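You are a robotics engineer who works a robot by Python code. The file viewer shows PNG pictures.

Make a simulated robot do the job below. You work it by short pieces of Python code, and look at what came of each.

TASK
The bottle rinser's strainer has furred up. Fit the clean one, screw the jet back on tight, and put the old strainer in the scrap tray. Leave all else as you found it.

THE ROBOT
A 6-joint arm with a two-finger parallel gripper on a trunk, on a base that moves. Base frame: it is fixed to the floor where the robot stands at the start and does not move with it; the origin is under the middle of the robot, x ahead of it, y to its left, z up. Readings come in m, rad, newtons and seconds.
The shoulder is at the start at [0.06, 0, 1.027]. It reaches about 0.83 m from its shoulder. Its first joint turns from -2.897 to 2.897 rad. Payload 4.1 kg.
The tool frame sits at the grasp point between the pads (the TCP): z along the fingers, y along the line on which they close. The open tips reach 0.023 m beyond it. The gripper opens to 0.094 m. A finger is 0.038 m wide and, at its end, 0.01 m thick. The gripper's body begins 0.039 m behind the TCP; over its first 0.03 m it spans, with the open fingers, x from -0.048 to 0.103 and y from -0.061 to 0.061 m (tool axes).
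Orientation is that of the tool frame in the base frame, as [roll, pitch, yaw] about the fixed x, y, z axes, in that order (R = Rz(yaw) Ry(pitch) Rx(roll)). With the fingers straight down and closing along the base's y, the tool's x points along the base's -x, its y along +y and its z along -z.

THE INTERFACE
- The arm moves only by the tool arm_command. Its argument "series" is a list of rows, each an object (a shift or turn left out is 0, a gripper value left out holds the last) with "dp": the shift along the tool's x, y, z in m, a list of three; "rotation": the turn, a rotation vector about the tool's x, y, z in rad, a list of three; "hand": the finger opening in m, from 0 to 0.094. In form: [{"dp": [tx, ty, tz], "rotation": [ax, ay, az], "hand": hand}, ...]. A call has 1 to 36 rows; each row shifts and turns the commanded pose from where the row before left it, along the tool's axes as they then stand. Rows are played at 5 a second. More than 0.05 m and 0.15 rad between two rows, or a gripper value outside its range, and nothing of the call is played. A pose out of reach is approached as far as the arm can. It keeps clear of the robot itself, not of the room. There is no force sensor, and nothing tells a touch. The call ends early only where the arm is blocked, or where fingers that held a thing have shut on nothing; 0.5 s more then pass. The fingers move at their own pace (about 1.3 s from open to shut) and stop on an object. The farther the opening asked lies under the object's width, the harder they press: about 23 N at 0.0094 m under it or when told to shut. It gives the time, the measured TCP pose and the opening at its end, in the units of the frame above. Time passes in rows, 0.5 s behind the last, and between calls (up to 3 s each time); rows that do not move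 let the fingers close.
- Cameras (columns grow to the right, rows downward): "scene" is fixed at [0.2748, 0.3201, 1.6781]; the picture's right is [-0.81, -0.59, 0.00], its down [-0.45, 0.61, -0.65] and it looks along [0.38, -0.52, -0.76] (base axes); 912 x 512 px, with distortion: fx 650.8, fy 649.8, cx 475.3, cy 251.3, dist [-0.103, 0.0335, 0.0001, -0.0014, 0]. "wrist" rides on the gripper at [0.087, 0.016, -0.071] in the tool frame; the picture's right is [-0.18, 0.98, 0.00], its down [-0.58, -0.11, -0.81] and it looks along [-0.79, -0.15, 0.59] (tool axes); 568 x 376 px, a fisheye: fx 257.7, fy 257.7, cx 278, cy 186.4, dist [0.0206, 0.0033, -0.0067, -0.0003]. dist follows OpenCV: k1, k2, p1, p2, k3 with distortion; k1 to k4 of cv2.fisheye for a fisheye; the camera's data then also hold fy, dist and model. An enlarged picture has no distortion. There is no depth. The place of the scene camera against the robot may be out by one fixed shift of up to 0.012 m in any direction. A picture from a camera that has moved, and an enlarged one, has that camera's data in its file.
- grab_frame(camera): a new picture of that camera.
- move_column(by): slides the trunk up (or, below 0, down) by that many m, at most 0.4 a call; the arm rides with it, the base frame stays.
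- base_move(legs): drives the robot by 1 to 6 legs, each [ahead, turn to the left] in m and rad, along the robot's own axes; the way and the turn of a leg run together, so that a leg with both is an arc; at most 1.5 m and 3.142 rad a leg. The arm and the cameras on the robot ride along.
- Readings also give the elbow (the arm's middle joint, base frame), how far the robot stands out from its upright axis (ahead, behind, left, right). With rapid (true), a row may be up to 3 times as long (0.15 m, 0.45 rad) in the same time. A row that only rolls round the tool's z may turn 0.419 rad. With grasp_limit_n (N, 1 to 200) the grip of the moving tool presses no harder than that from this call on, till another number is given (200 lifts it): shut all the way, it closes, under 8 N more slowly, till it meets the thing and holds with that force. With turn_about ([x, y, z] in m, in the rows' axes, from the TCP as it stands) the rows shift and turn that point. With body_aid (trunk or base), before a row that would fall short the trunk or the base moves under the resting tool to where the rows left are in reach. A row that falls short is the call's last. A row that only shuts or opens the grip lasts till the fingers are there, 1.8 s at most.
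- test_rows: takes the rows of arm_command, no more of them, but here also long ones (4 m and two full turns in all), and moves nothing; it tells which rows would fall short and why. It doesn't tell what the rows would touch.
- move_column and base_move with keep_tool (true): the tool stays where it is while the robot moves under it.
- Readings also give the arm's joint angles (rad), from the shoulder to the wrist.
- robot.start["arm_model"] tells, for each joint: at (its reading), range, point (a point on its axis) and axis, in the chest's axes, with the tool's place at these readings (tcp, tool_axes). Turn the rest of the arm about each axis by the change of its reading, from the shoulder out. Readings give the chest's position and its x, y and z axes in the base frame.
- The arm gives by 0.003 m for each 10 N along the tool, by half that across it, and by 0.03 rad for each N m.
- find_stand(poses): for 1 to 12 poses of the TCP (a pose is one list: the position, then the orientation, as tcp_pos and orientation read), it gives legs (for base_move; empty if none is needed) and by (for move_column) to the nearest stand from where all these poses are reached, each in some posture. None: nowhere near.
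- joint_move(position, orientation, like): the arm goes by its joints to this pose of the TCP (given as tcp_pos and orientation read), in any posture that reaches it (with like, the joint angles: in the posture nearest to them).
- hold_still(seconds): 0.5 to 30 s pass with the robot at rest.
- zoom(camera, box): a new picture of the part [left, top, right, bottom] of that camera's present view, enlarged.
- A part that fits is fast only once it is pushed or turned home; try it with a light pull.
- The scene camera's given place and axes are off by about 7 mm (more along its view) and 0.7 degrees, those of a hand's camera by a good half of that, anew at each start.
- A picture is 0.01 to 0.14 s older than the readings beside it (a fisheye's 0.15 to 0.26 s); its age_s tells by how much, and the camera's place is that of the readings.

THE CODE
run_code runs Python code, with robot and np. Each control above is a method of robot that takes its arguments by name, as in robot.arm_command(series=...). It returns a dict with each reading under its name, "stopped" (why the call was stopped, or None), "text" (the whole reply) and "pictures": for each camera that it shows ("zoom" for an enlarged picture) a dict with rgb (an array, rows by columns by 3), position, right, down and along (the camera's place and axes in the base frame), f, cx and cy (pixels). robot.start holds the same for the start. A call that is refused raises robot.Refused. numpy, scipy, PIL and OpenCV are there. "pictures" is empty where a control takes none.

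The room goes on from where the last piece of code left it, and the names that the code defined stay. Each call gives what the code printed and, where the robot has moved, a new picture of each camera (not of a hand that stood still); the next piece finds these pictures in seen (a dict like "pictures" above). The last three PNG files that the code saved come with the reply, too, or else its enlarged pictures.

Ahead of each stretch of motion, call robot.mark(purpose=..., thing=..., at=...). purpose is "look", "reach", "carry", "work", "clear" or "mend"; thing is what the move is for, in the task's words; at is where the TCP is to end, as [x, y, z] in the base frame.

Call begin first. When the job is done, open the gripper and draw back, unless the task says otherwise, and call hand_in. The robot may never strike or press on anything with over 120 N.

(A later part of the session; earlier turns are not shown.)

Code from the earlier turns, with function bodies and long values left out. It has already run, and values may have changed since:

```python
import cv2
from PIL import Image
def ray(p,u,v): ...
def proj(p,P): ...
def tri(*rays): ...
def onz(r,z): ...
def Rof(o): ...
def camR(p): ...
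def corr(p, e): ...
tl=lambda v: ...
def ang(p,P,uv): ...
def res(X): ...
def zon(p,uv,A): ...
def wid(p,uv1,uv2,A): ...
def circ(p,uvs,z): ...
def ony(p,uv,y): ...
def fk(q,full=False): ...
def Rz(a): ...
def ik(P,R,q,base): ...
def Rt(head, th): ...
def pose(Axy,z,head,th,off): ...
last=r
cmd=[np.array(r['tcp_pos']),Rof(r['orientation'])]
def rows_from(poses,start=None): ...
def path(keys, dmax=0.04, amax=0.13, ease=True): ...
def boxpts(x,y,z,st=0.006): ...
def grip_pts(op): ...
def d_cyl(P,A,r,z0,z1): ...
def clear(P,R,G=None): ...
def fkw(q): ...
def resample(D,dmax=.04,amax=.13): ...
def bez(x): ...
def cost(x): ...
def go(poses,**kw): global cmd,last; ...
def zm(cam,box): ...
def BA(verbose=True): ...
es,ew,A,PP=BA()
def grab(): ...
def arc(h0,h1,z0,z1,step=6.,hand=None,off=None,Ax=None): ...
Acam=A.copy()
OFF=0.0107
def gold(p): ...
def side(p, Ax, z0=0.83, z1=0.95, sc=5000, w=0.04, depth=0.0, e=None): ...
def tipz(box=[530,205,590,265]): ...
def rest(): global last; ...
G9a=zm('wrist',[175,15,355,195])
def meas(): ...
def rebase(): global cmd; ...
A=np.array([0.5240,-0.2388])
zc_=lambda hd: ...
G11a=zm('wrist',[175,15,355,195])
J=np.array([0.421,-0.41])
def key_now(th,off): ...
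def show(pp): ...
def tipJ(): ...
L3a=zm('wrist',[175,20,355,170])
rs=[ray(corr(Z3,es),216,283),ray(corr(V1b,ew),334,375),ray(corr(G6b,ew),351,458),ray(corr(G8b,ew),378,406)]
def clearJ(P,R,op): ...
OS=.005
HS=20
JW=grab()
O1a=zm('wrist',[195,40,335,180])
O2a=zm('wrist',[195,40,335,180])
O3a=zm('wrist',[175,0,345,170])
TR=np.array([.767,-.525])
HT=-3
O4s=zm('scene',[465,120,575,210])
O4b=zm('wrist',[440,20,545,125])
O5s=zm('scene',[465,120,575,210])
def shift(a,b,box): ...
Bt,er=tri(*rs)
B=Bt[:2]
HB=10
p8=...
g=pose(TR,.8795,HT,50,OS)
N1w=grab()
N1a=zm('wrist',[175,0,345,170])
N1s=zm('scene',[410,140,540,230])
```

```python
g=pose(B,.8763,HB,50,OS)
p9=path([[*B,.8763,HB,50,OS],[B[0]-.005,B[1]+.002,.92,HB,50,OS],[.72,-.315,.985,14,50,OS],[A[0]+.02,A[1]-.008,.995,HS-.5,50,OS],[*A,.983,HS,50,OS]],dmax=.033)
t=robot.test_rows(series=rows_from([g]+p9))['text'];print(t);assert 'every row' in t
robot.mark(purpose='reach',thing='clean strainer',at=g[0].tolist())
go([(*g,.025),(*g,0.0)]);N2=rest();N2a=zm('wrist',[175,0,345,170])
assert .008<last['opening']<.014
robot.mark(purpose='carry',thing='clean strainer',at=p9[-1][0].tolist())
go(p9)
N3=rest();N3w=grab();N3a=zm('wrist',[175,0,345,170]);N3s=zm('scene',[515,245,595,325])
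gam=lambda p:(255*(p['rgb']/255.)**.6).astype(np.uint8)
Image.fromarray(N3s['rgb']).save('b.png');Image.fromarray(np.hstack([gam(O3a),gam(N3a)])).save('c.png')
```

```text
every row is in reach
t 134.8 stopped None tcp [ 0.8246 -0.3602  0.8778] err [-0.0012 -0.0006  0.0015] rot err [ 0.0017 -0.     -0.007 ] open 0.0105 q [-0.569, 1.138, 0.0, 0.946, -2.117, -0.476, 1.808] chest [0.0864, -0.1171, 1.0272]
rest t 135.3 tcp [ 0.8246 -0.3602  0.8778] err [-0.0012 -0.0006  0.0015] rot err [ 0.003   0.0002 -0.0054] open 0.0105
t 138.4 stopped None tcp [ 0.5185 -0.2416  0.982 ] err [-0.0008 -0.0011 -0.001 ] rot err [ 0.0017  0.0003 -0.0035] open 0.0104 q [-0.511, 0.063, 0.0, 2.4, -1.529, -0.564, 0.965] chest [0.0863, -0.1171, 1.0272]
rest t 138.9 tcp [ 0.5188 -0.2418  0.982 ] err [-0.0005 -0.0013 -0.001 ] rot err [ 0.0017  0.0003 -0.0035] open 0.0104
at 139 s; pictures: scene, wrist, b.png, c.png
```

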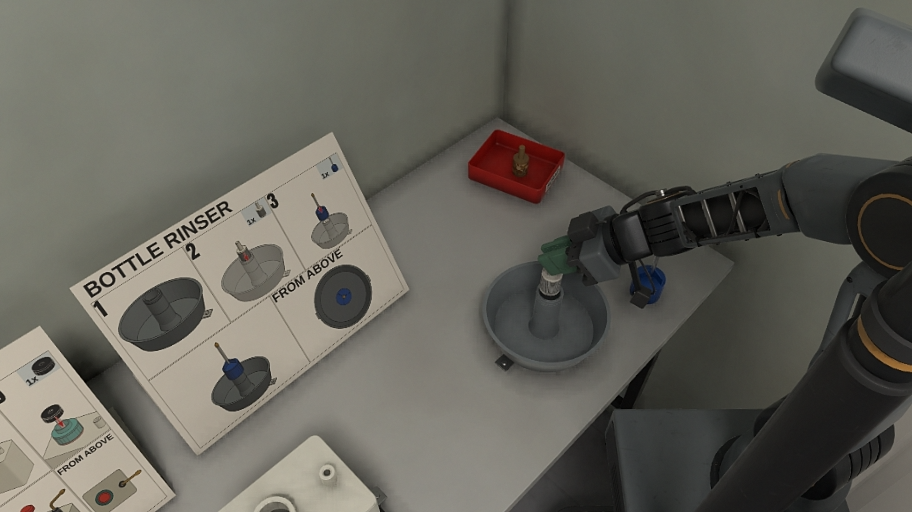

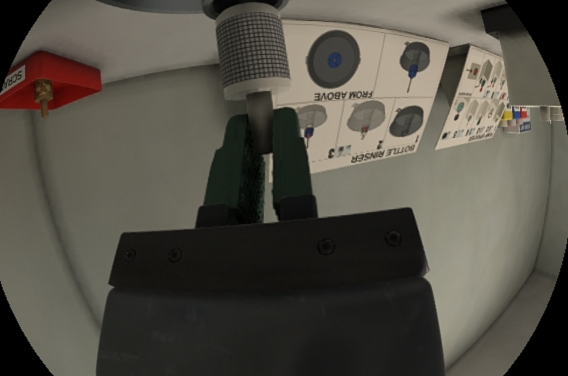

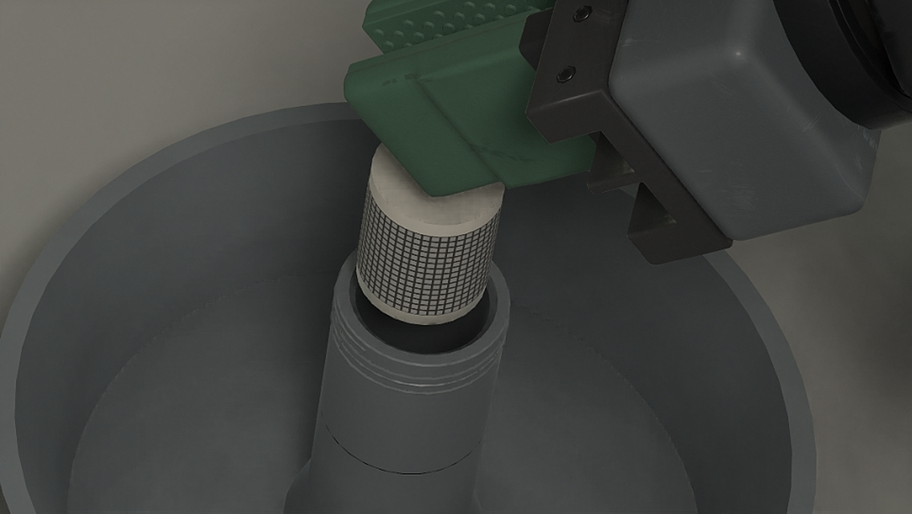

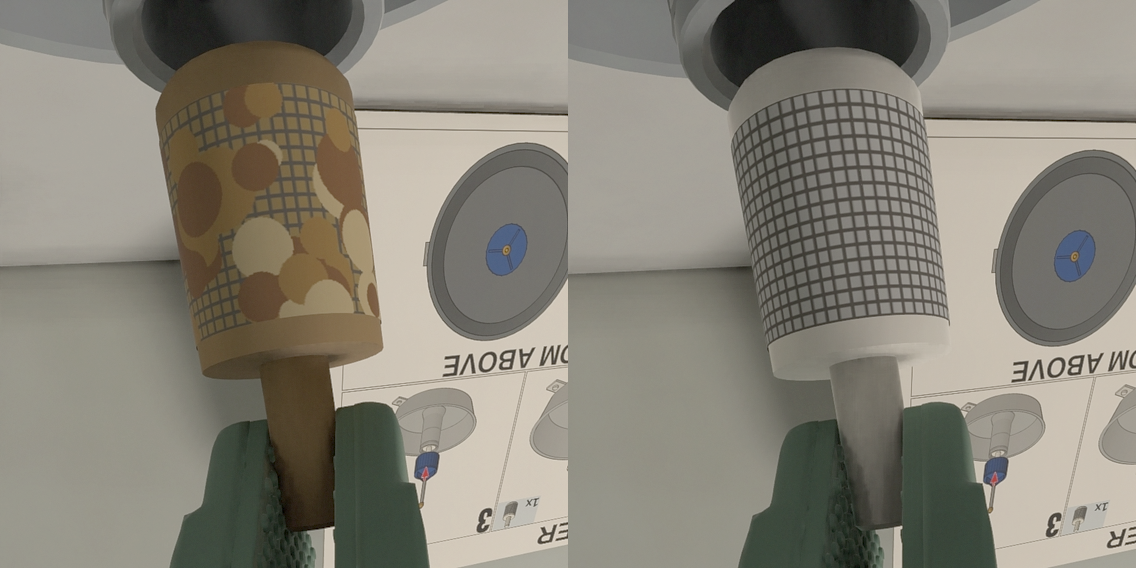

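```python
def lat(p,uv1,uv2,Ax=None):
    Ax=Acam if Ax is None else Ax;out=[]
    for uv in (uv1,uv2):
        o,d=ray(p,*uv);d2=d[:2]/np.linalg.norm(d[:2]);w=Ax-o[:2];out.append(w[0]*d2[1]-w[1]*d2[0])
    return 'left of axis %.4f width %.4f'%((out[0]+out[1])/2,abs(out[0]-out[1]))
def edge(p,u,v,w=6):
    g=cv2.GaussianBlur(p['rgb'].astype(np.float32),(0,0),.8)[v-1:v+2].mean(0);d=np.linalg.norm(g[2:]-g[:-2],axis=1);s_=d[u-w-1:u+w];i=np.argmax(s_);return (u-w+i,v)
ps=corr(N3s,es);pw=corr(N3a,ew)
print('scene post',lat(ps,edge(N3s,334,292),edge(N3s,511,303)),'| bottom',lat(ps,edge(N3s,357,274),edge(N3s,488,284)),'| top',lat(ps,edge(N3s,370,178),edge(N3s,504,197)))
print('wrist post',lat(pw,edge(N3a,112,40),edge(N3a,382,8)),'| bottom',lat(pw,edge(N3a,161,115),edge(N3a,351,98)),'| top',lat(pw,edge(N3a,204,360),edge(N3a,381,332)))
```

```text
scene post left of axis 0.0005 width 0.0422 | bottom left of axis 0.0013 width 0.0309 | top left of axis 0.0015 width 0.0311
wrist post left of axis 0.0031 width 0.0422 | bottom left of axis 0.0032 width 0.0304 | top left of axis 0.0027 width 0.0303
at 139 s; pictures: none, as the robot has not moved
```

```python
OS2=OS+.0008
robot.mark(purpose='work',thing='clean strainer',at=pose(A,.9315,HS,50,OS2)[0].tolist())
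go([pose(A,z,HS,50,OS2) for z in (.980,.977,.974,.971,.968)])
N4=rest();print(last['chest axes'][2]);N4a=zm('wrist',[175,0,345,170]);N4s=zm('scene',[515,245,595,325])
print(shift(N3a,N4a,(190,290,390,400)))
```

```text
t 140.1 stopped None tcp [ 0.5193 -0.2407  0.9674] err [ 0.0008  0.0001 -0.0006] rot err [0.0016 0.0024 0.0003] open 0.0104 q [-0.508, 0.101, 0.0, 2.412, -1.452, -0.571, 0.869] chest [0.0864, -0.1172, 1.0272]
rest t 140.6 tcp [ 0.5193 -0.2407  0.9675] err [ 0.0008  0.0001 -0.0005] rot err [ 0.0007  0.0031 -0.0025] open 0.0104
[0.0001, 0.0001, 1.0]
(0, 0, 0.99)
at 141 s; pictures: scene, wrist, 214_zoom.png, 215_zoom.png
```

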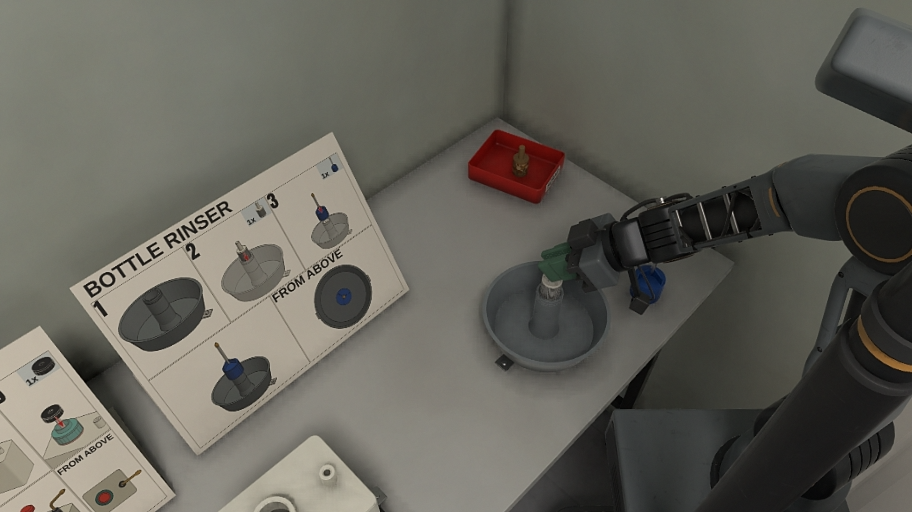

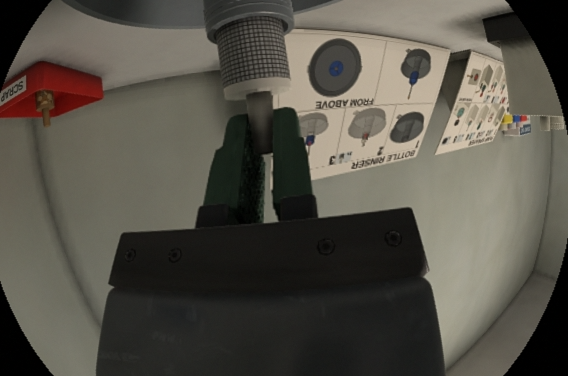

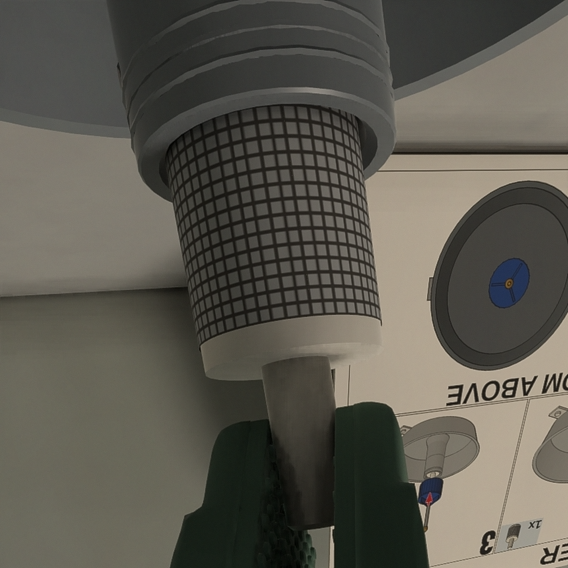

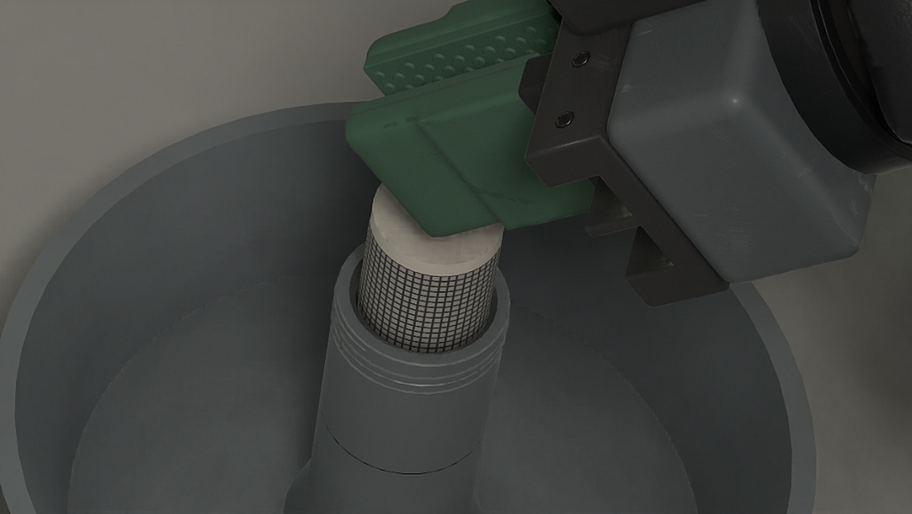

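```python
go([pose(A,z,HS,50,OS2) for z in (.963,.956,.949,.942,.937,.934,.9315,.929)])
N5=rest();print(last['chest axes'][2]);N5a=zm('wrist',[195,40,335,180]);N5w=grab()
print('post vs old seated',shift(O2a,N5a,(80,130,450,250)))
Image.fromarray(np.hstack([gam(O2a),gam(N5a)])).save('c.png')
```

```text
t 142.7 stopped None tcp [ 0.5193 -0.2407  0.933 ] err [0.0008 0.0001 0.004 ] rot err [ 0.0015 -0.0072 -0.0027] open 0.0104 q [-0.51, 0.216, 0.0, 2.429, -1.246, -0.604, 0.625] chest [0.0858, -0.117, 1.0273]
rest t 143.2 tcp [ 0.5193 -0.2407  0.933 ] err [0.0008 0.0001 0.004 ] rot err [ 0.0029 -0.0068 -0.001 ] open 0.0104
[-0.0005, 0.0002, 1.0]
post vs old seated (-1, 5, 0.98)
at 143 s; pictures: scene, wrist, c.png
```

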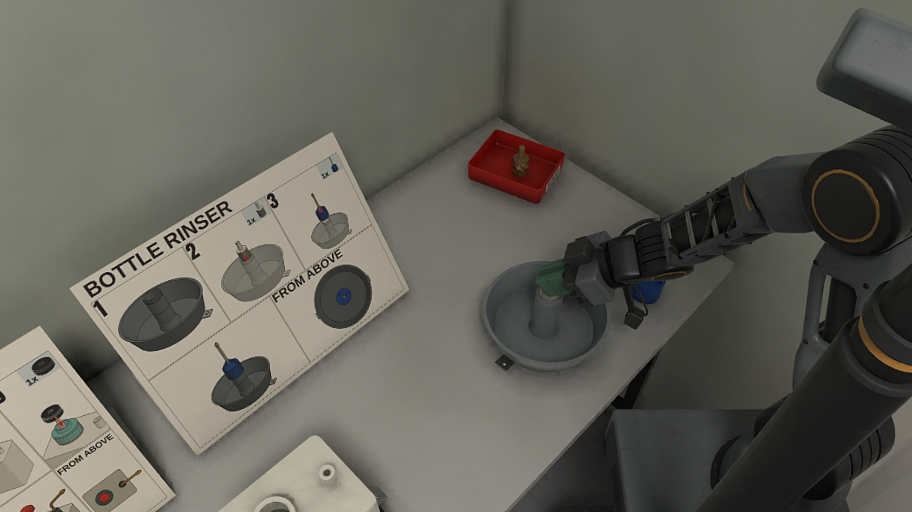

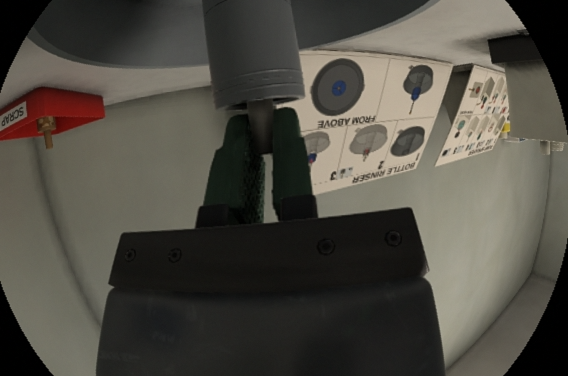

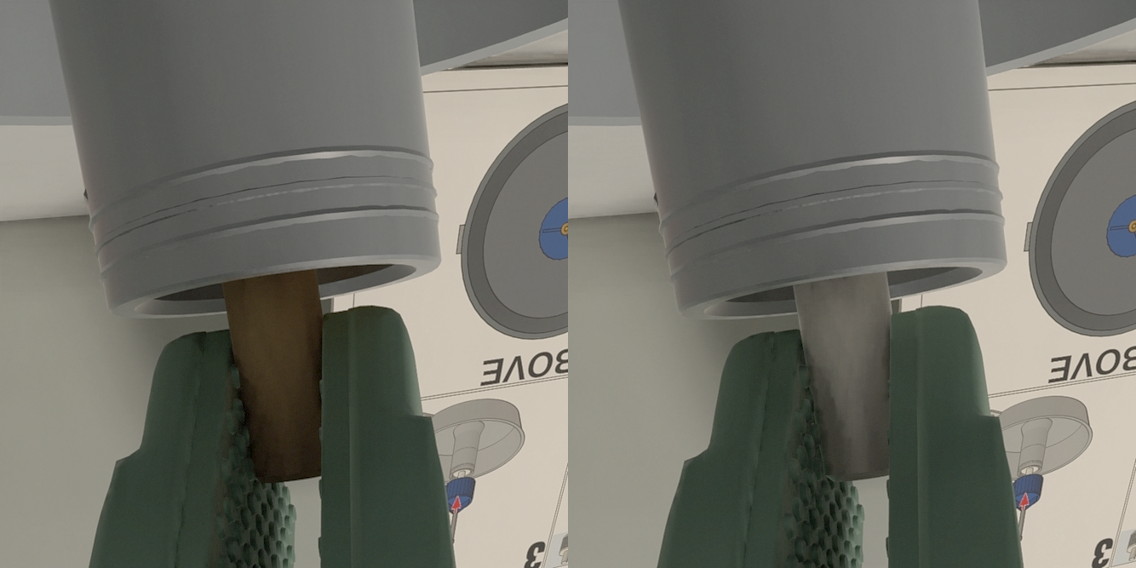

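```python
g=pose(A,.934,HS,50,OS2)
robot.mark(purpose='work',thing='clean strainer',at=g[0].tolist())
go([g]);N6=rest();print(last['chest axes'][2]);N6a=zm('wrist',[195,40,335,180])
print('post shift',shift(N5a,N6a,(80,130,450,250)),'stem shift',shift(N5a,N6a,(250,440,320,490)),N6a['f'])
```

```text
t 143.6 stopped None tcp [ 0.5184 -0.2413  0.9345] err [-0.0001 -0.0005  0.0005] rot err [ 0.0027 -0.0026 -0.0015] open 0.0104 q [-0.51, 0.206, 0.0, 2.429, -1.264, -0.599, 0.648] chest [0.0862, -0.1171, 1.027]
rest t 144.1 tcp [ 0.5187 -0.2414  0.9346] err [ 0.0002 -0.0006  0.0006] rot err [ 0.0027 -0.0026 -0.0015] open 0.0104
[0.0001, 0.0001, 1.0]
post shift (-4, -21, 0.98) stem shift (0, 0, 1.0) 897.4
at 144 s; pictures: scene, wrist, 224_zoom.png
```

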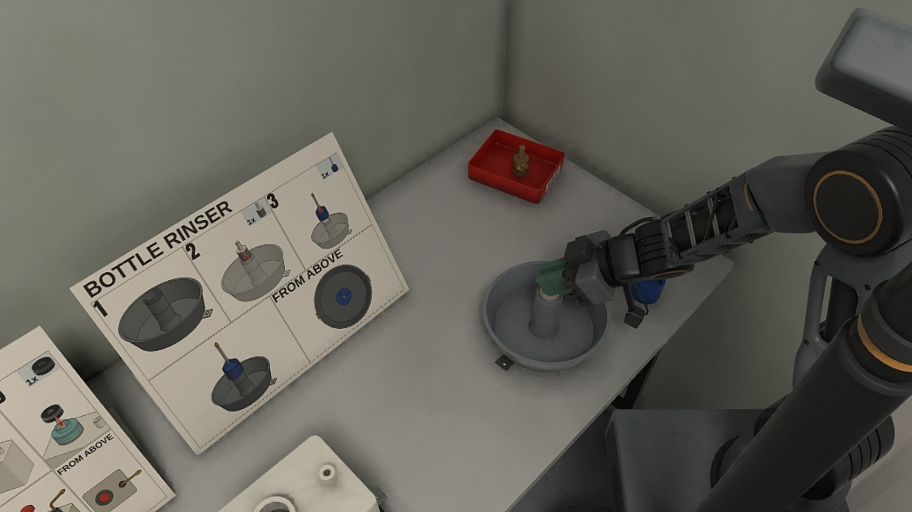

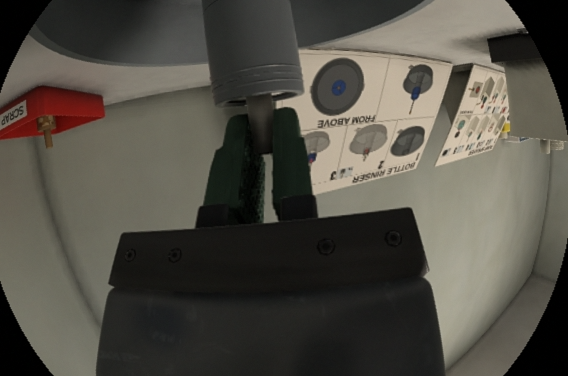

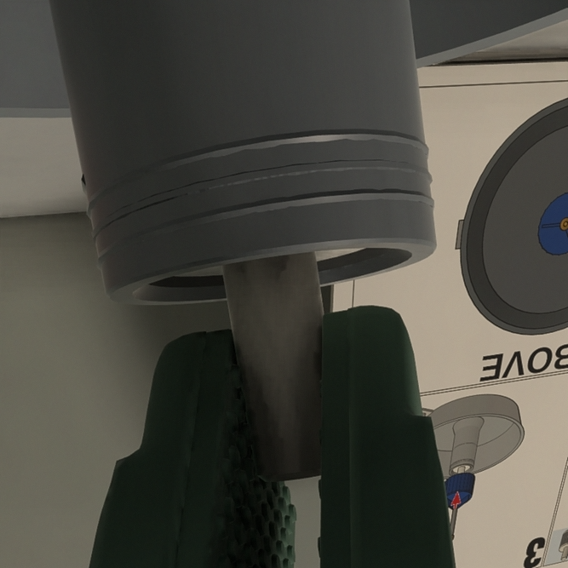

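```python
robot.mark(purpose='work',thing='clean strainer',at=pose(A,.9315,HS,50,OS2)[0].tolist())
go([pose(A,z,HS,50,OS2) for z in (.931,.9285)])
N7=rest();print(last['chest axes'][2]);N7a=zm('wrist',[195,40,335,180])
print('post shift',shift(N5a,N7a,(80,130,450,250)),'stem shift',shift(N5a,N7a,(250,440,320,490)))
g=pose(A,.9315,HS,50,OS2)
robot.mark(purpose='clear',thing='clean strainer',at=pose(A,.97,HS,50,.02)[0].tolist())
go([(*g,None),(*g,.035)]);rest();rebase()
N8a=zm('wrist',[195,40,335,180]);N8w=grab()
Image.fromarray(np.hstack([gam(O1a),gam(N8a)])).save('c.png')
Image.fromarray(np.hstack([side(p,Acam,z0=.88,z1=.94,w=.03,sc=8000) for p in (O1a,N8a)])).save('a.png')
Image.fromarray(side(JW,J,z0=.79,z1=.88,w=.06)).save('b.png')
```

```text
t 144.8 stopped None tcp [ 0.5178 -0.241   0.9323] err [-0.0007 -0.0002  0.0038] rot err [ 0.0015 -0.0072 -0.0027] open 0.0104 q [-0.51, 0.216, 0.0, 2.429, -1.248, -0.604, 0.628] chest [0.0858, -0.117, 1.0274]
rest t 145.3 tcp [ 0.5178 -0.241   0.9323] err [-0.0007 -0.0002  0.0038] rot err [ 0.0015 -0.0072 -0.0027] open 0.0105
[-0.0004, 0.0002, 1.0]
post shift (-1, 0, 1.0) stem shift (0, 0, 1.0)
t 146.3 stopped None tcp [ 0.5196 -0.2424  0.9334] err [ 0.0011 -0.0016  0.0019] rot err [ 0.0015 -0.0072 -0.0027] open 0.0358 q [-0.508, 0.216, 0.0, 2.428, -1.25, -0.604, 0.63] chest [0.0864, -0.1172, 1.0272]
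rest t 146.8 tcp [ 0.5195 -0.2424  0.9335] err [ 0.001  -0.0016  0.002 ] rot err [ 0.0015 -0.0072 -0.0027] open 0.0358
rebase by [ 0.0006 -0.001   0.0012]
at 147 s; pictures: scene, wrist, c.png, a.png, b.png
```

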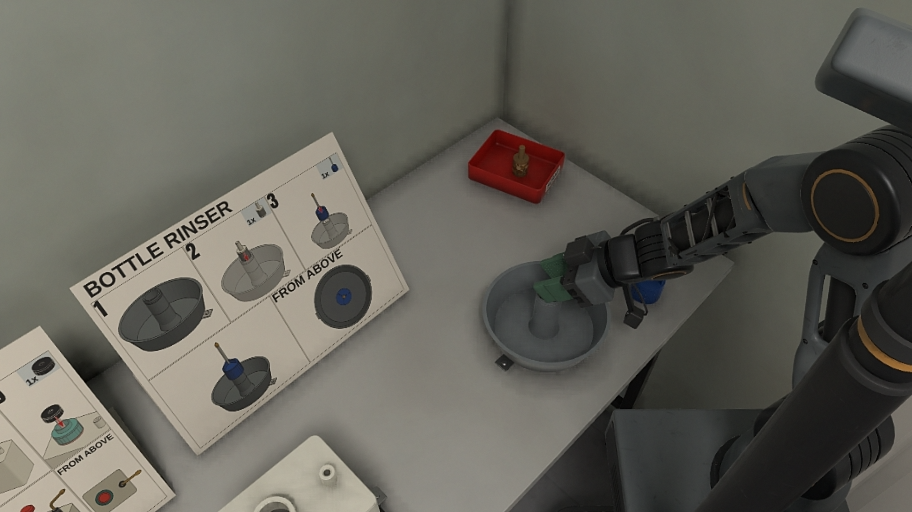

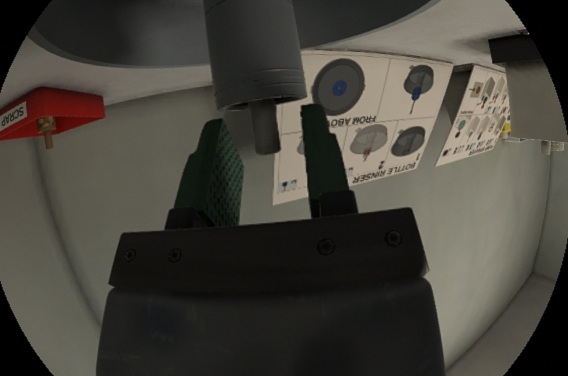

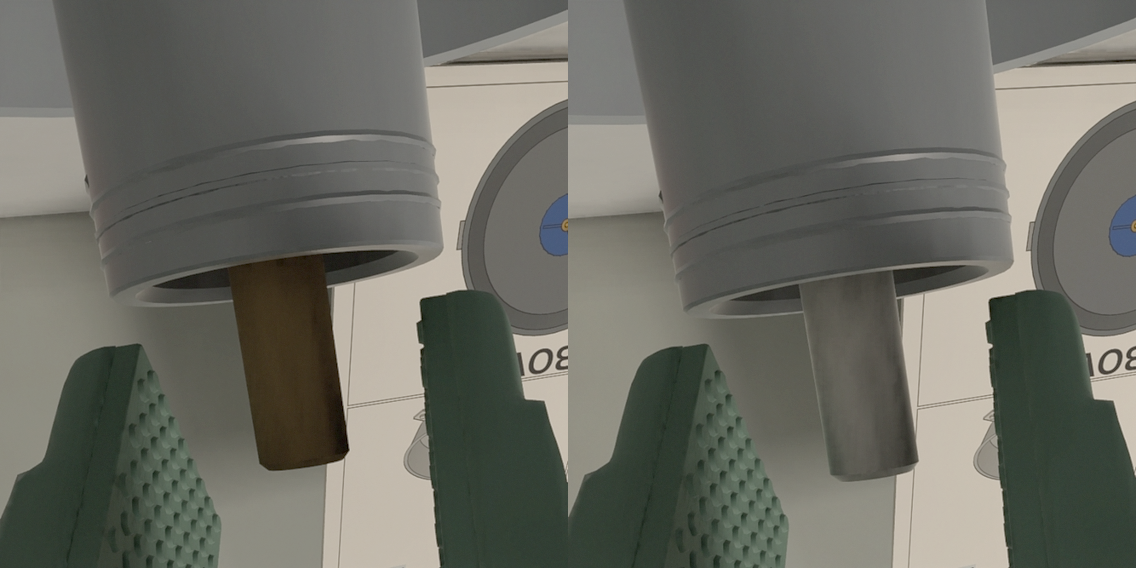

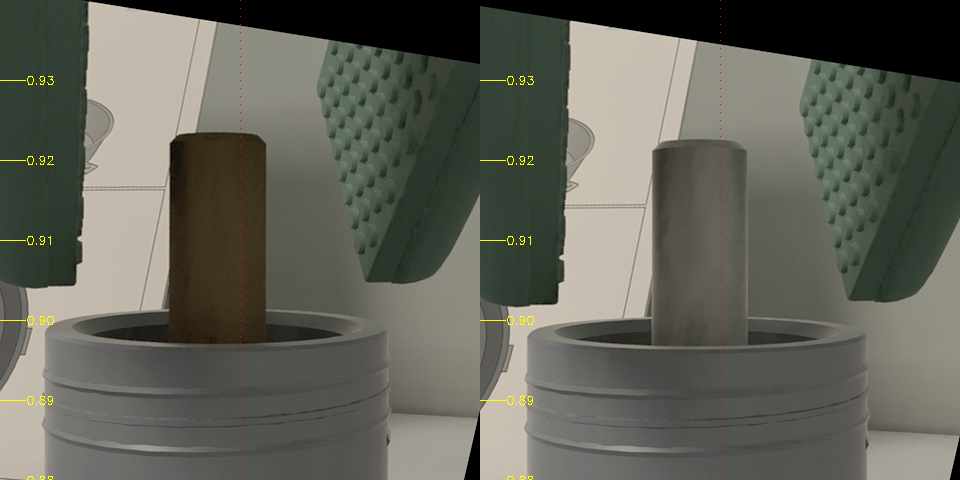

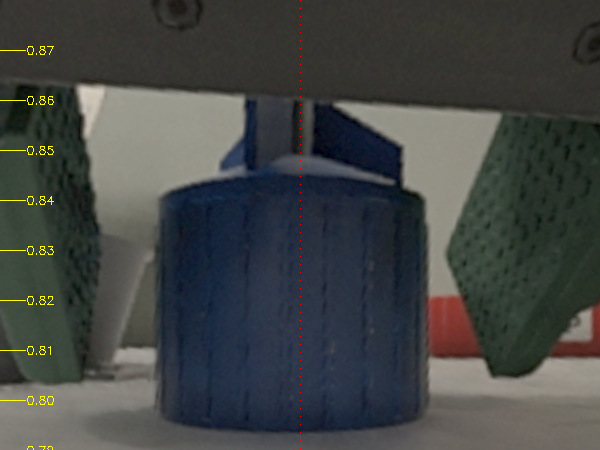

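```python
p10=path([key_now(50,OS2),[A[0]-.002,A[1]-.003,.968,HS,50,.014],[.465,-.32,.999,17,50,.033],[J[0],J[1]+.005,.985,15,50,.04],[*J,.90,15,50,.03],[*J,.8375,15,50,OFF]],dmax=.035)
ops=[.035,.035,.05,.065]+[.078]*(len(p10)-4)
print(np.min([clearJ(P,R,o) for (P,R),o in zip(p10,ops)],0))
t=robot.test_rows(series=rows_from(p10))['text'];print(t);assert 'every row' in t
robot.mark(purpose='reach',thing='jet',at=p10[-1][0].tolist())
go([(P,R,o) for (P,R),o in zip(p10,ops)]);K1=rest();K1w=grab();K1a=zm('wrist',[175,20,355,170]);K1s=zm('scene',[515,260,585,330]);print(tipJ())
Image.fromarray(np.hstack([side(p,J,z0=.79,z1=.88,w=.06) for p in (JW,K1w)])).save('b.png')
Image.fromarray(np.hstack([gam(L3a),gam(K1a)])).save('c.png');Image.fromarray(K1s['rgb']).save('a.png')
```

```text
[0.0167 0.0081 0.0103 0.0199 0.0499]
every row is in reach
t 149.8 stopped None tcp [ 0.4114 -0.4104  0.8359] err [ 0.0007  0.0024 -0.0016] rot err [ 0.0027 -0.0038  0.0018] open 0.0783 q [0.126, 0.586, 0.0, 2.302, -1.545, -0.841, 0.335] chest [0.0863, -0.1172, 1.0272]
rest t 150.3 tcp [ 0.4112 -0.4103  0.8363] err [ 0.0005  0.0025 -0.0012] rot err [ 0.002  -0.0009  0.0008] open 0.0783
(array([ 0.4231, -0.4095,  0.933 ]), np.int32(3772))
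at 150 s; pictures: scene, wrist, b.png, c.png, a.png
```

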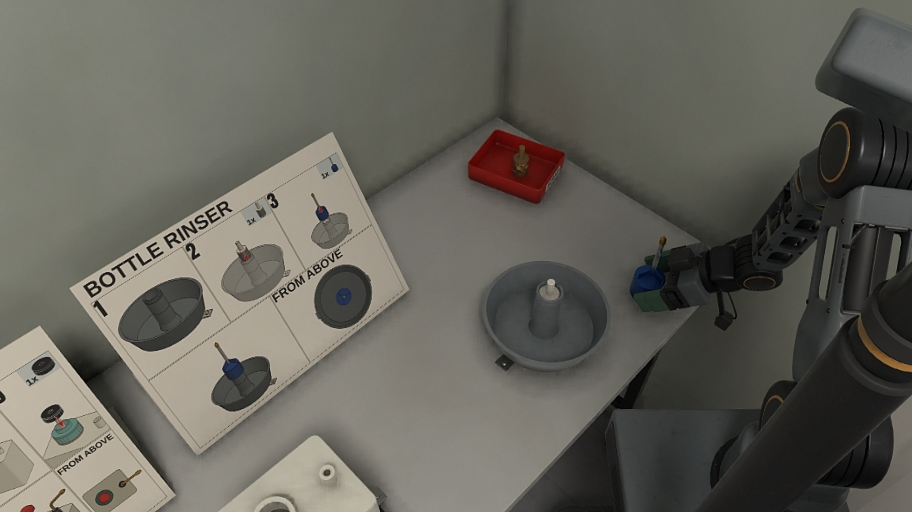

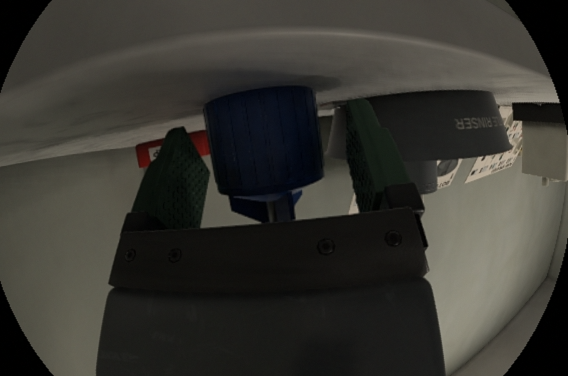

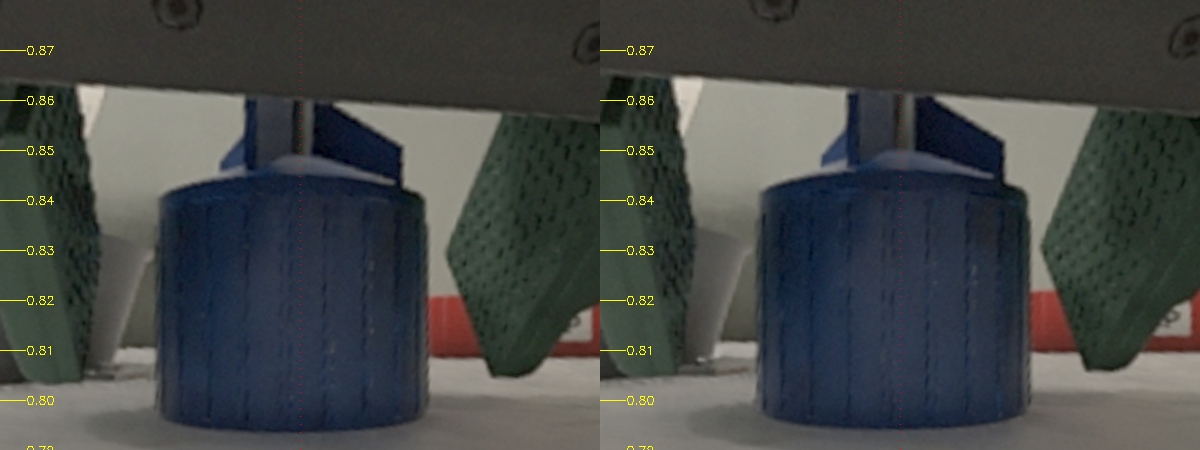

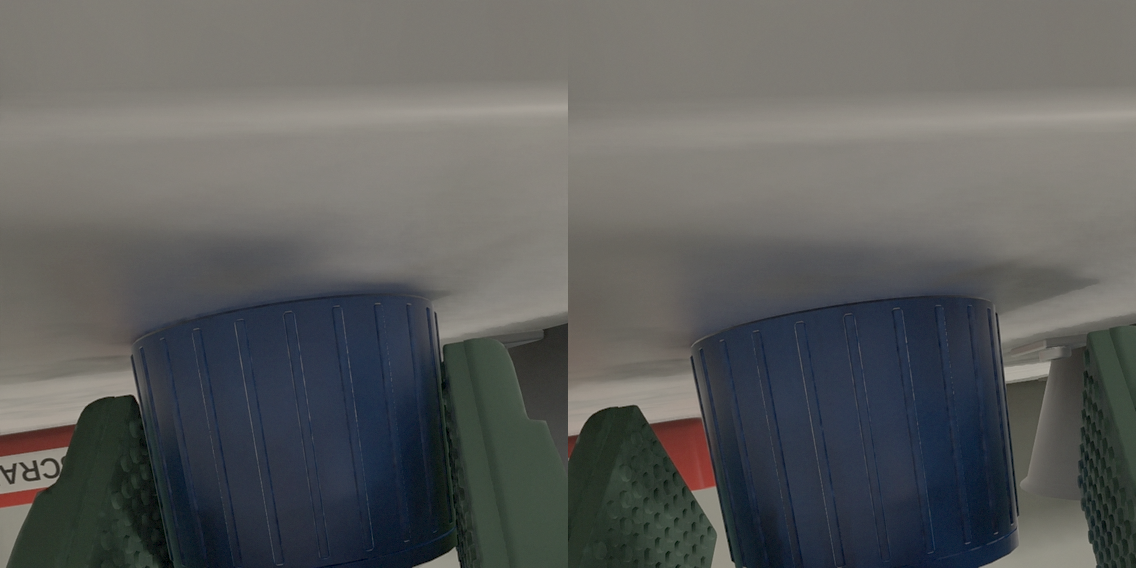

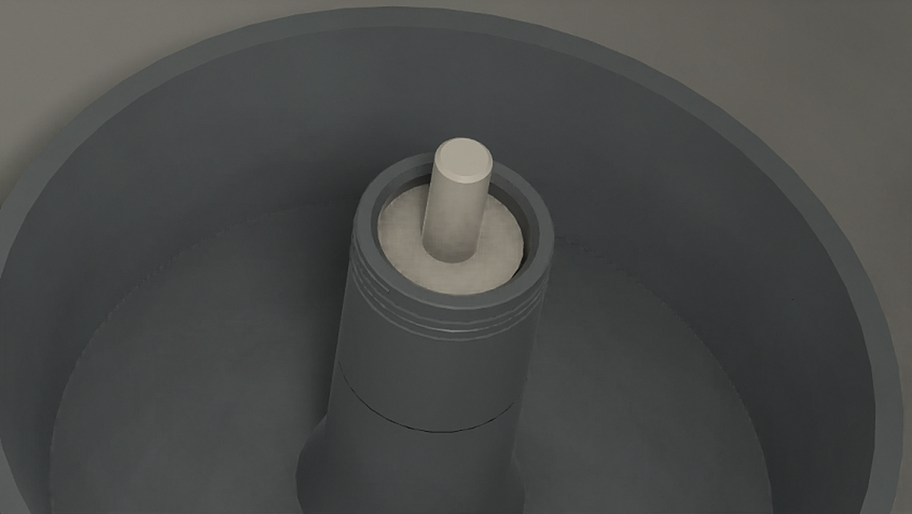

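```python
rebase()
g=(cmd[0]+cmd[1]@[0,-.0012,0],cmd[1])
robot.mark(purpose='reach',thing='jet',at=g[0].tolist())
go([(*g,.066),(*g,0.0)]);K2=rest();K2a=zm('wrist',[175,20,355,170]);print(tipJ(),shift(L3a,K2a,(160,300,430,560)))
assert .05<last['opening']<.056
k=key_now(50,OFF)
p11=path([k,[k[0],k[1],.875,15,50,OFF],[.432,-.392,.925,22,50,OFF],[.485,-.31,.976,72,50,OFF],[*A,.976,131,50,OFF],[*A,.944,134,50,OFF]],dmax=.028,amax=.12)
for P,R in p11[-7:]:
    hh=np.arctan2(R[1,2],R[0,2]);print(P[:2]+OFF*np.array([np.cos(hh),np.sin(hh)])-A,P[2]-.0372,np.degrees(hh))
print(robot.test_rows(series=rows_from(p11))['text'])
```

```text
rebase by [ 0.0001  0.0023 -0.0013]
t 151.8 stopped None tcp [ 0.4091 -0.4127  0.8364] err [-0.002  -0.0011  0.0002] rot err [ 0.002  -0.0009  0.0008] open 0.053 q [0.127, 0.586, 0.0, 2.299, -1.55, -0.841, 0.34] chest [0.0863, -0.1172, 1.0272]
rest t 152.3 tcp [ 0.4091 -0.4127  0.8364] err [-0.002  -0.0011  0.0002] rot err [ 0.002  -0.0009  0.0008] open 0.053
(array([ 0.4224, -0.4097,  0.9332]), np.int32(3790)) (0, 1, 0.9)
[-0.0154 -0.0289] 0.9388 102.44044735841828
[-0.0108 -0.0203] 0.9388 109.10684748749834
[-0.0065 -0.0123] 0.9388 115.77332789081731
[-0.0028 -0.0053] 0.9388 122.43958375658717
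[-0.0002 -0.0004] 0.9388 129.10614328900158
[0. 0.] 0.9203750681242887 133.15232531232948
[0. 0.] 0.9067999999999999 134.00000000000003
every row is in reach
at 152 s; pictures: scene, wrist, 244_zoom.png, 245_zoom.png
```

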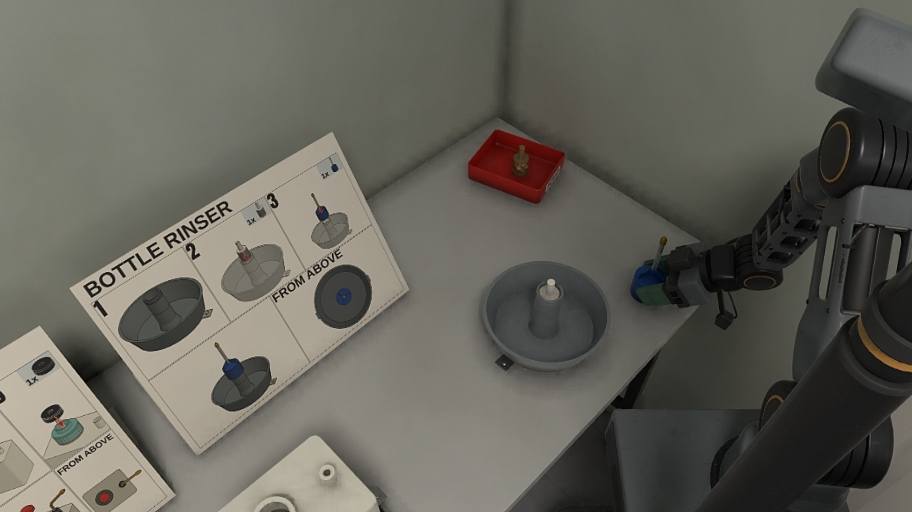

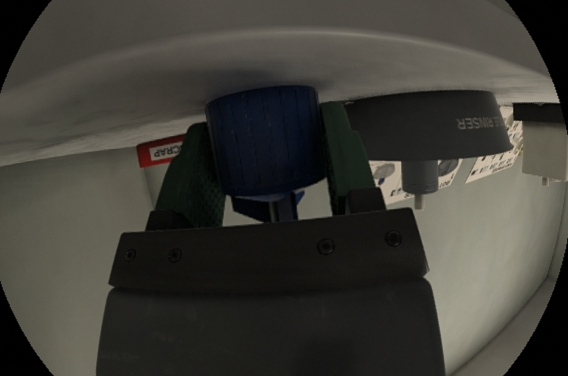

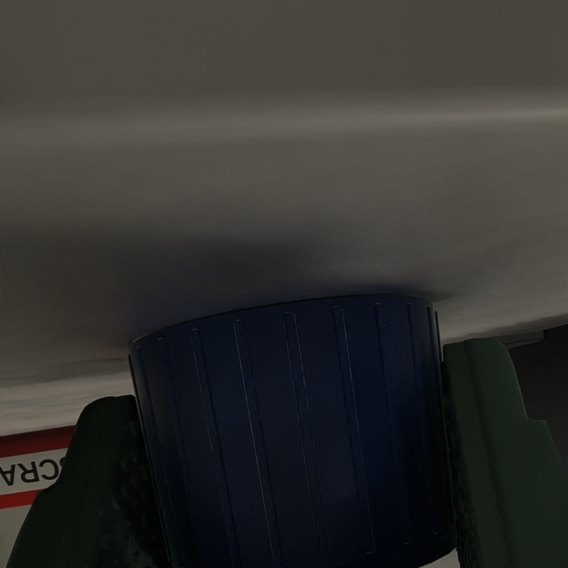

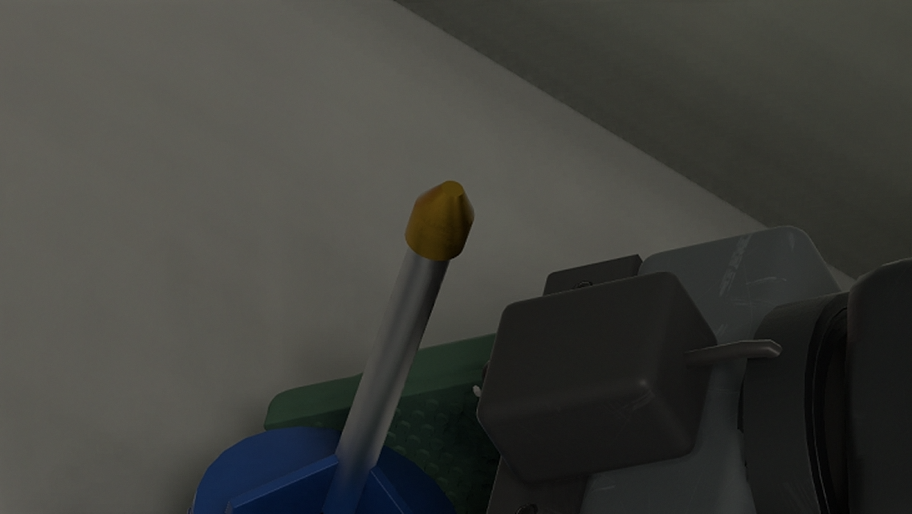

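```python
p11=p11[:-2]+[pose(A,.968,133,50,OFF),pose(A,.957,134,50,OFF),pose(A,.948,134,50,OFF),pose(A,.944,134,50,OFF)]
robot.mark(purpose='carry',thing='jet',at=pose(A,.931,134,50,OFF)[0].tolist())
go(p11);K3=rest();K3w=grab();K3a=zm('wrist',[175,15,355,195]);K3s=zm('scene',[500,215,610,335]);print(tipz())
Image.fromarray(np.hstack([gam(G9a),gam(K3a)])).save('c.png');Image.fromarray(K3s['rgb']).save('a.png')
Image.fromarray(np.hstack([side(p,Acam,z0=.87,z1=.95,w=.032,sc=7000) for p in (G9a,G11a,K3a)])).save('b.png')
```

```text
t 157.6 stopped None tcp [ 0.5308 -0.249   0.9445] err [-0.0006 -0.0025  0.0005] rot err [ 0.0029 -0.004   0.    ] open 0.053 q [-0.59, 0.757, 0.0, 1.447, -2.787, -1.744, 0.367] chest [0.0864, -0.1171, 1.0272]
rest t 158.1 tcp [ 0.531  -0.249   0.9441] err [-0.0004 -0.0025  0.0001] rot err [ 0.0025 -0.0035  0.0008] open 0.053
(array([ 0.523 , -0.2396,  1.0432]), np.int32(4907))
at 158 s; pictures: scene, wrist, c.png, a.png, b.png
```

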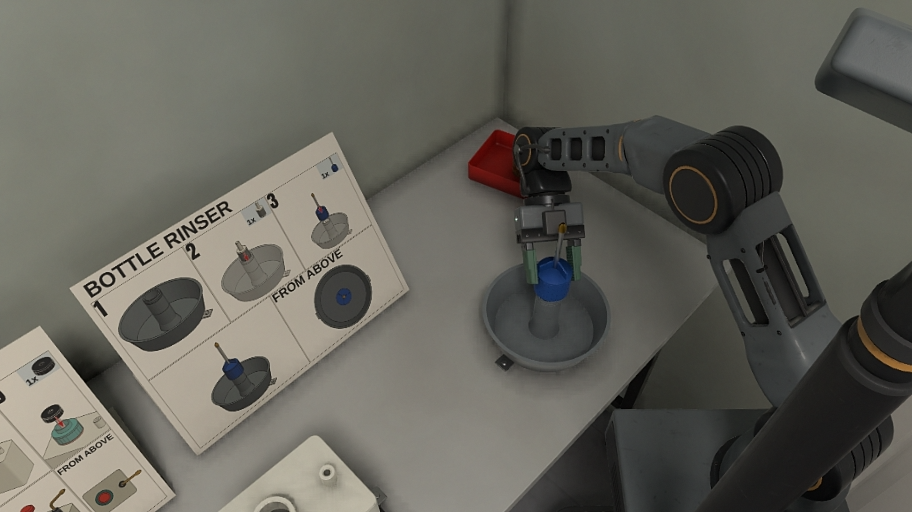

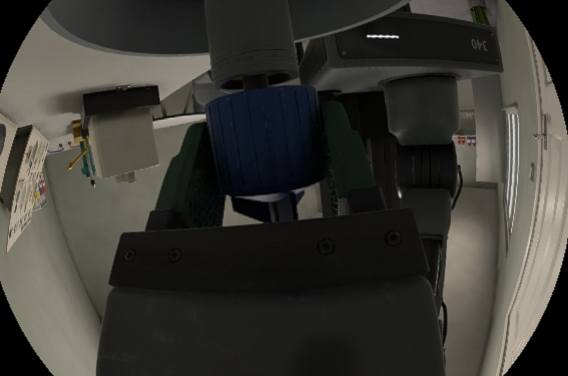

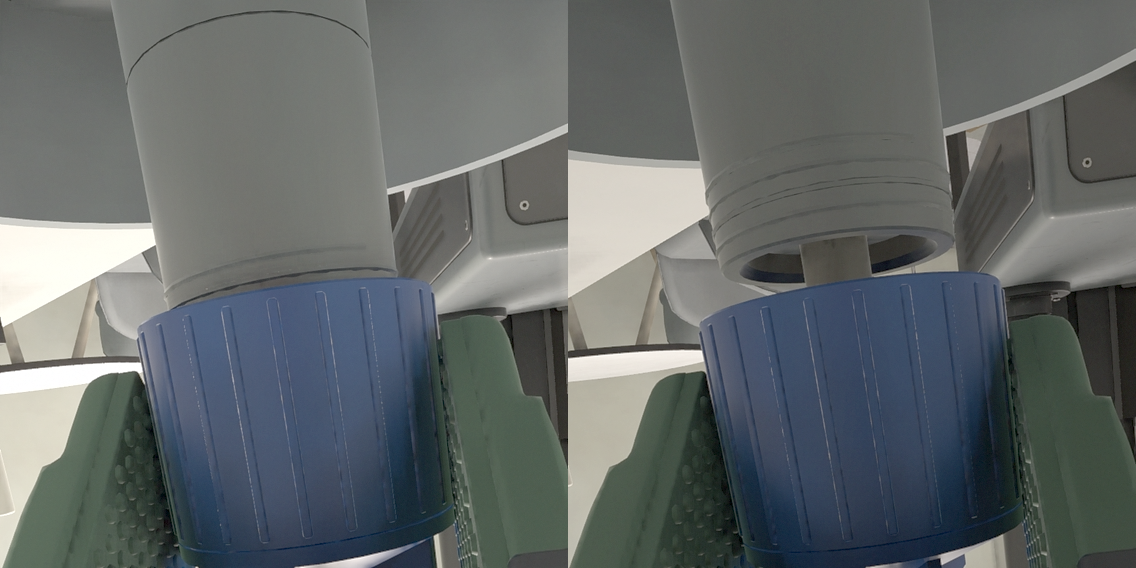

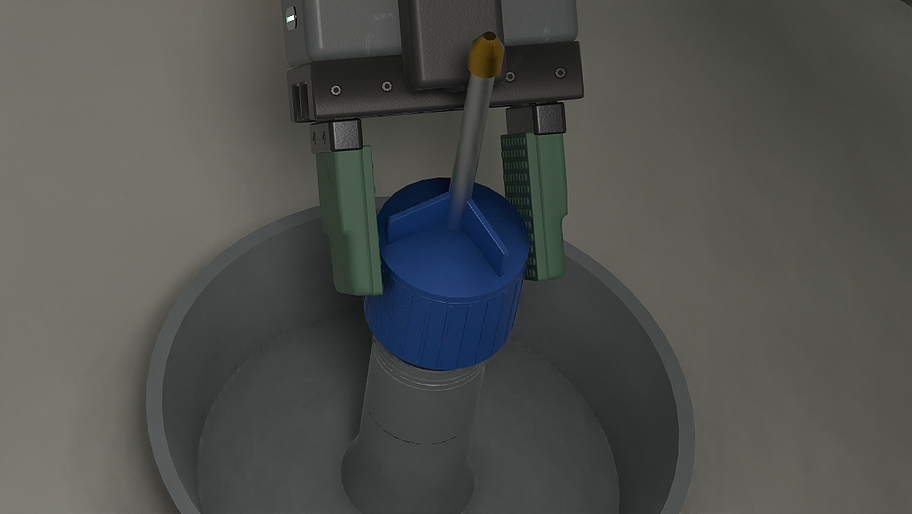

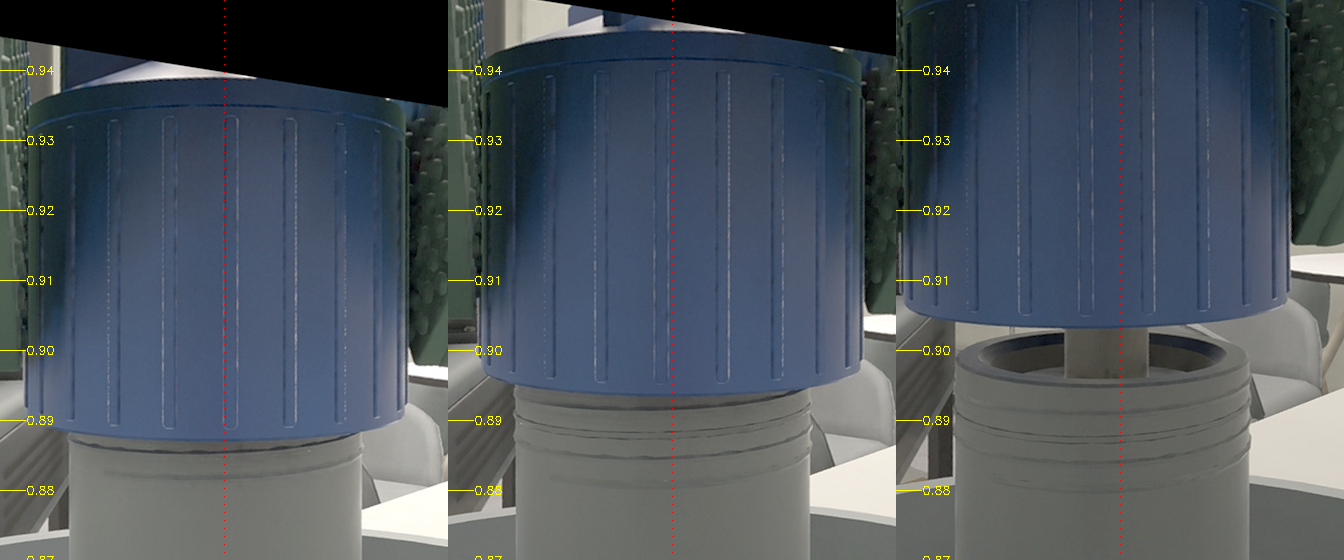

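```python
def centre(p,uv1,uv2,r):
    pc=corr(p,ew);a=[]
    for uv in (uv1,uv2):
        o,d=ray(pc,*uv);a.append(d[:2]/np.linalg.norm(d[:2]))
    m=a[0]+a[1];m/=np.linalg.norm(m);hw=np.arccos(a[0]@a[1])/2
    return o[:2]+m*r/np.sin(hw)
for nm,p,pl,pr,cl,cr in [('G9',G9a,(150,212),(385,178),(137,332),(434,295)),('K3',K3a,(127,150),(374,115),(131,326),(436,288))]:
    e=[edge(p,*uv,w=4) for uv in (pl,pr,cl,cr)];print(e)
    cp=centre(p,e[0],e[1],.021);cc=centre(p,e[2],e[3],.0268);print(nm,cp,cc,cc-cp)
ps=corr(K3s,es)
print('post',lat(ps,edge(K3s,369,380),edge(K3s,481,388)),'cap bot',lat(ps,edge(K3s,364,302),edge(K3s,515,320)),'tube',lat(ps,edge(K3s,456,160),edge(K3s,479,163)))
Image.fromarray(np.vstack([np.hstack([cv2.resize(gam(p)[y-25:y+25,x-25:x+25],None,fx=6,fy=6,interpolation=cv2.INTER_CUBIC) for x,y in ((135,328),(435,290))]) for p in (G9a,K3a)])).save('a.png')
```

```text
[(np.int64(149), 212), (np.int64(386), 178), (np.int64(137), 332), (np.int64(434), 295)]
G9 [ 0.5227 -0.238 ] [ 0.5231 -0.2387] [ 0.0004 -0.0006]
[(np.int64(129), 150), (np.int64(373), 115), (np.int64(131), 326), (np.int64(433), 288)]
K3 [ 0.5219 -0.239 ] [ 0.522  -0.2408] [ 0.0001 -0.0018]
post left of axis 0.0002 width 0.0424 cap bot left of axis -0.0007 width 0.0542 tube left of axis -0.0017 width 0.0078
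at 158 s; pictures: a.png
```

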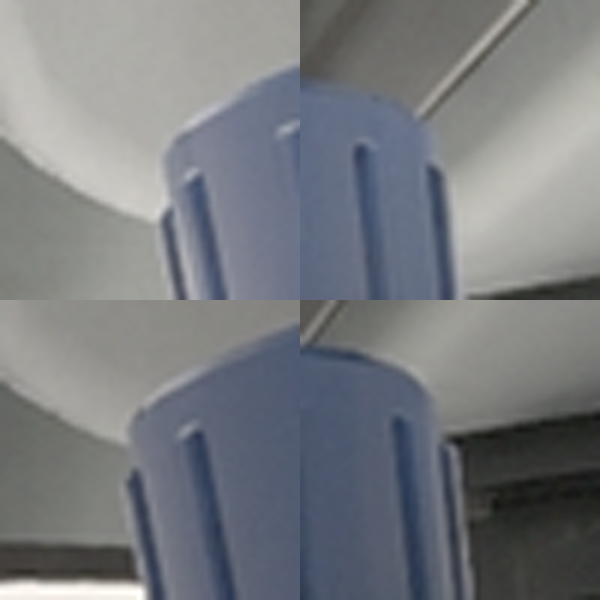

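```python
cmd[0]=cmd[0]+[-.0008,-.0008,0];OFF=.0103
robot.mark(purpose='carry',thing='jet',at=pose(A,.930,134,50,OFF)[0].tolist())
go([pose(A,z,134,50,OFF) for z in (.941,.9375,.9345,.932,.9295)])
K4=rest();print(tipz(),last['chest axes'][2]);K4a=zm('wrist',[175,15,355,195]);print(shift(K3a,K4a,(160,300,430,560)))
Image.fromarray(np.hstack([side(p,Acam,z0=.85,z1=.95,w=.032,sc=6000) for p in (G9a,G11a,K4a)])).save('b.png')
```

```text
t 159.2 stopped None tcp [ 0.5318 -0.2458  0.932 ] err [0.0006 0.0004 0.0025] rot err [ 0.0007 -0.0017 -0.0011] open 0.0531 q [-0.593, 0.782, 0.0, 1.449, -2.787, -1.719, 0.363] chest [0.0862, -0.1171, 1.0272]
rest t 159.7 tcp [ 0.5319 -0.2458  0.932 ] err [0.0007 0.0004 0.0025] rot err [ 0.0007 -0.0017 -0.0011] open 0.053
(array([ 0.5246, -0.2389,  1.0291]), np.int32(4764)) [-0.0001, 0.0001, 1.0]
(0, -1, 0.98)
at 160 s; pictures: scene, wrist, b.png
```

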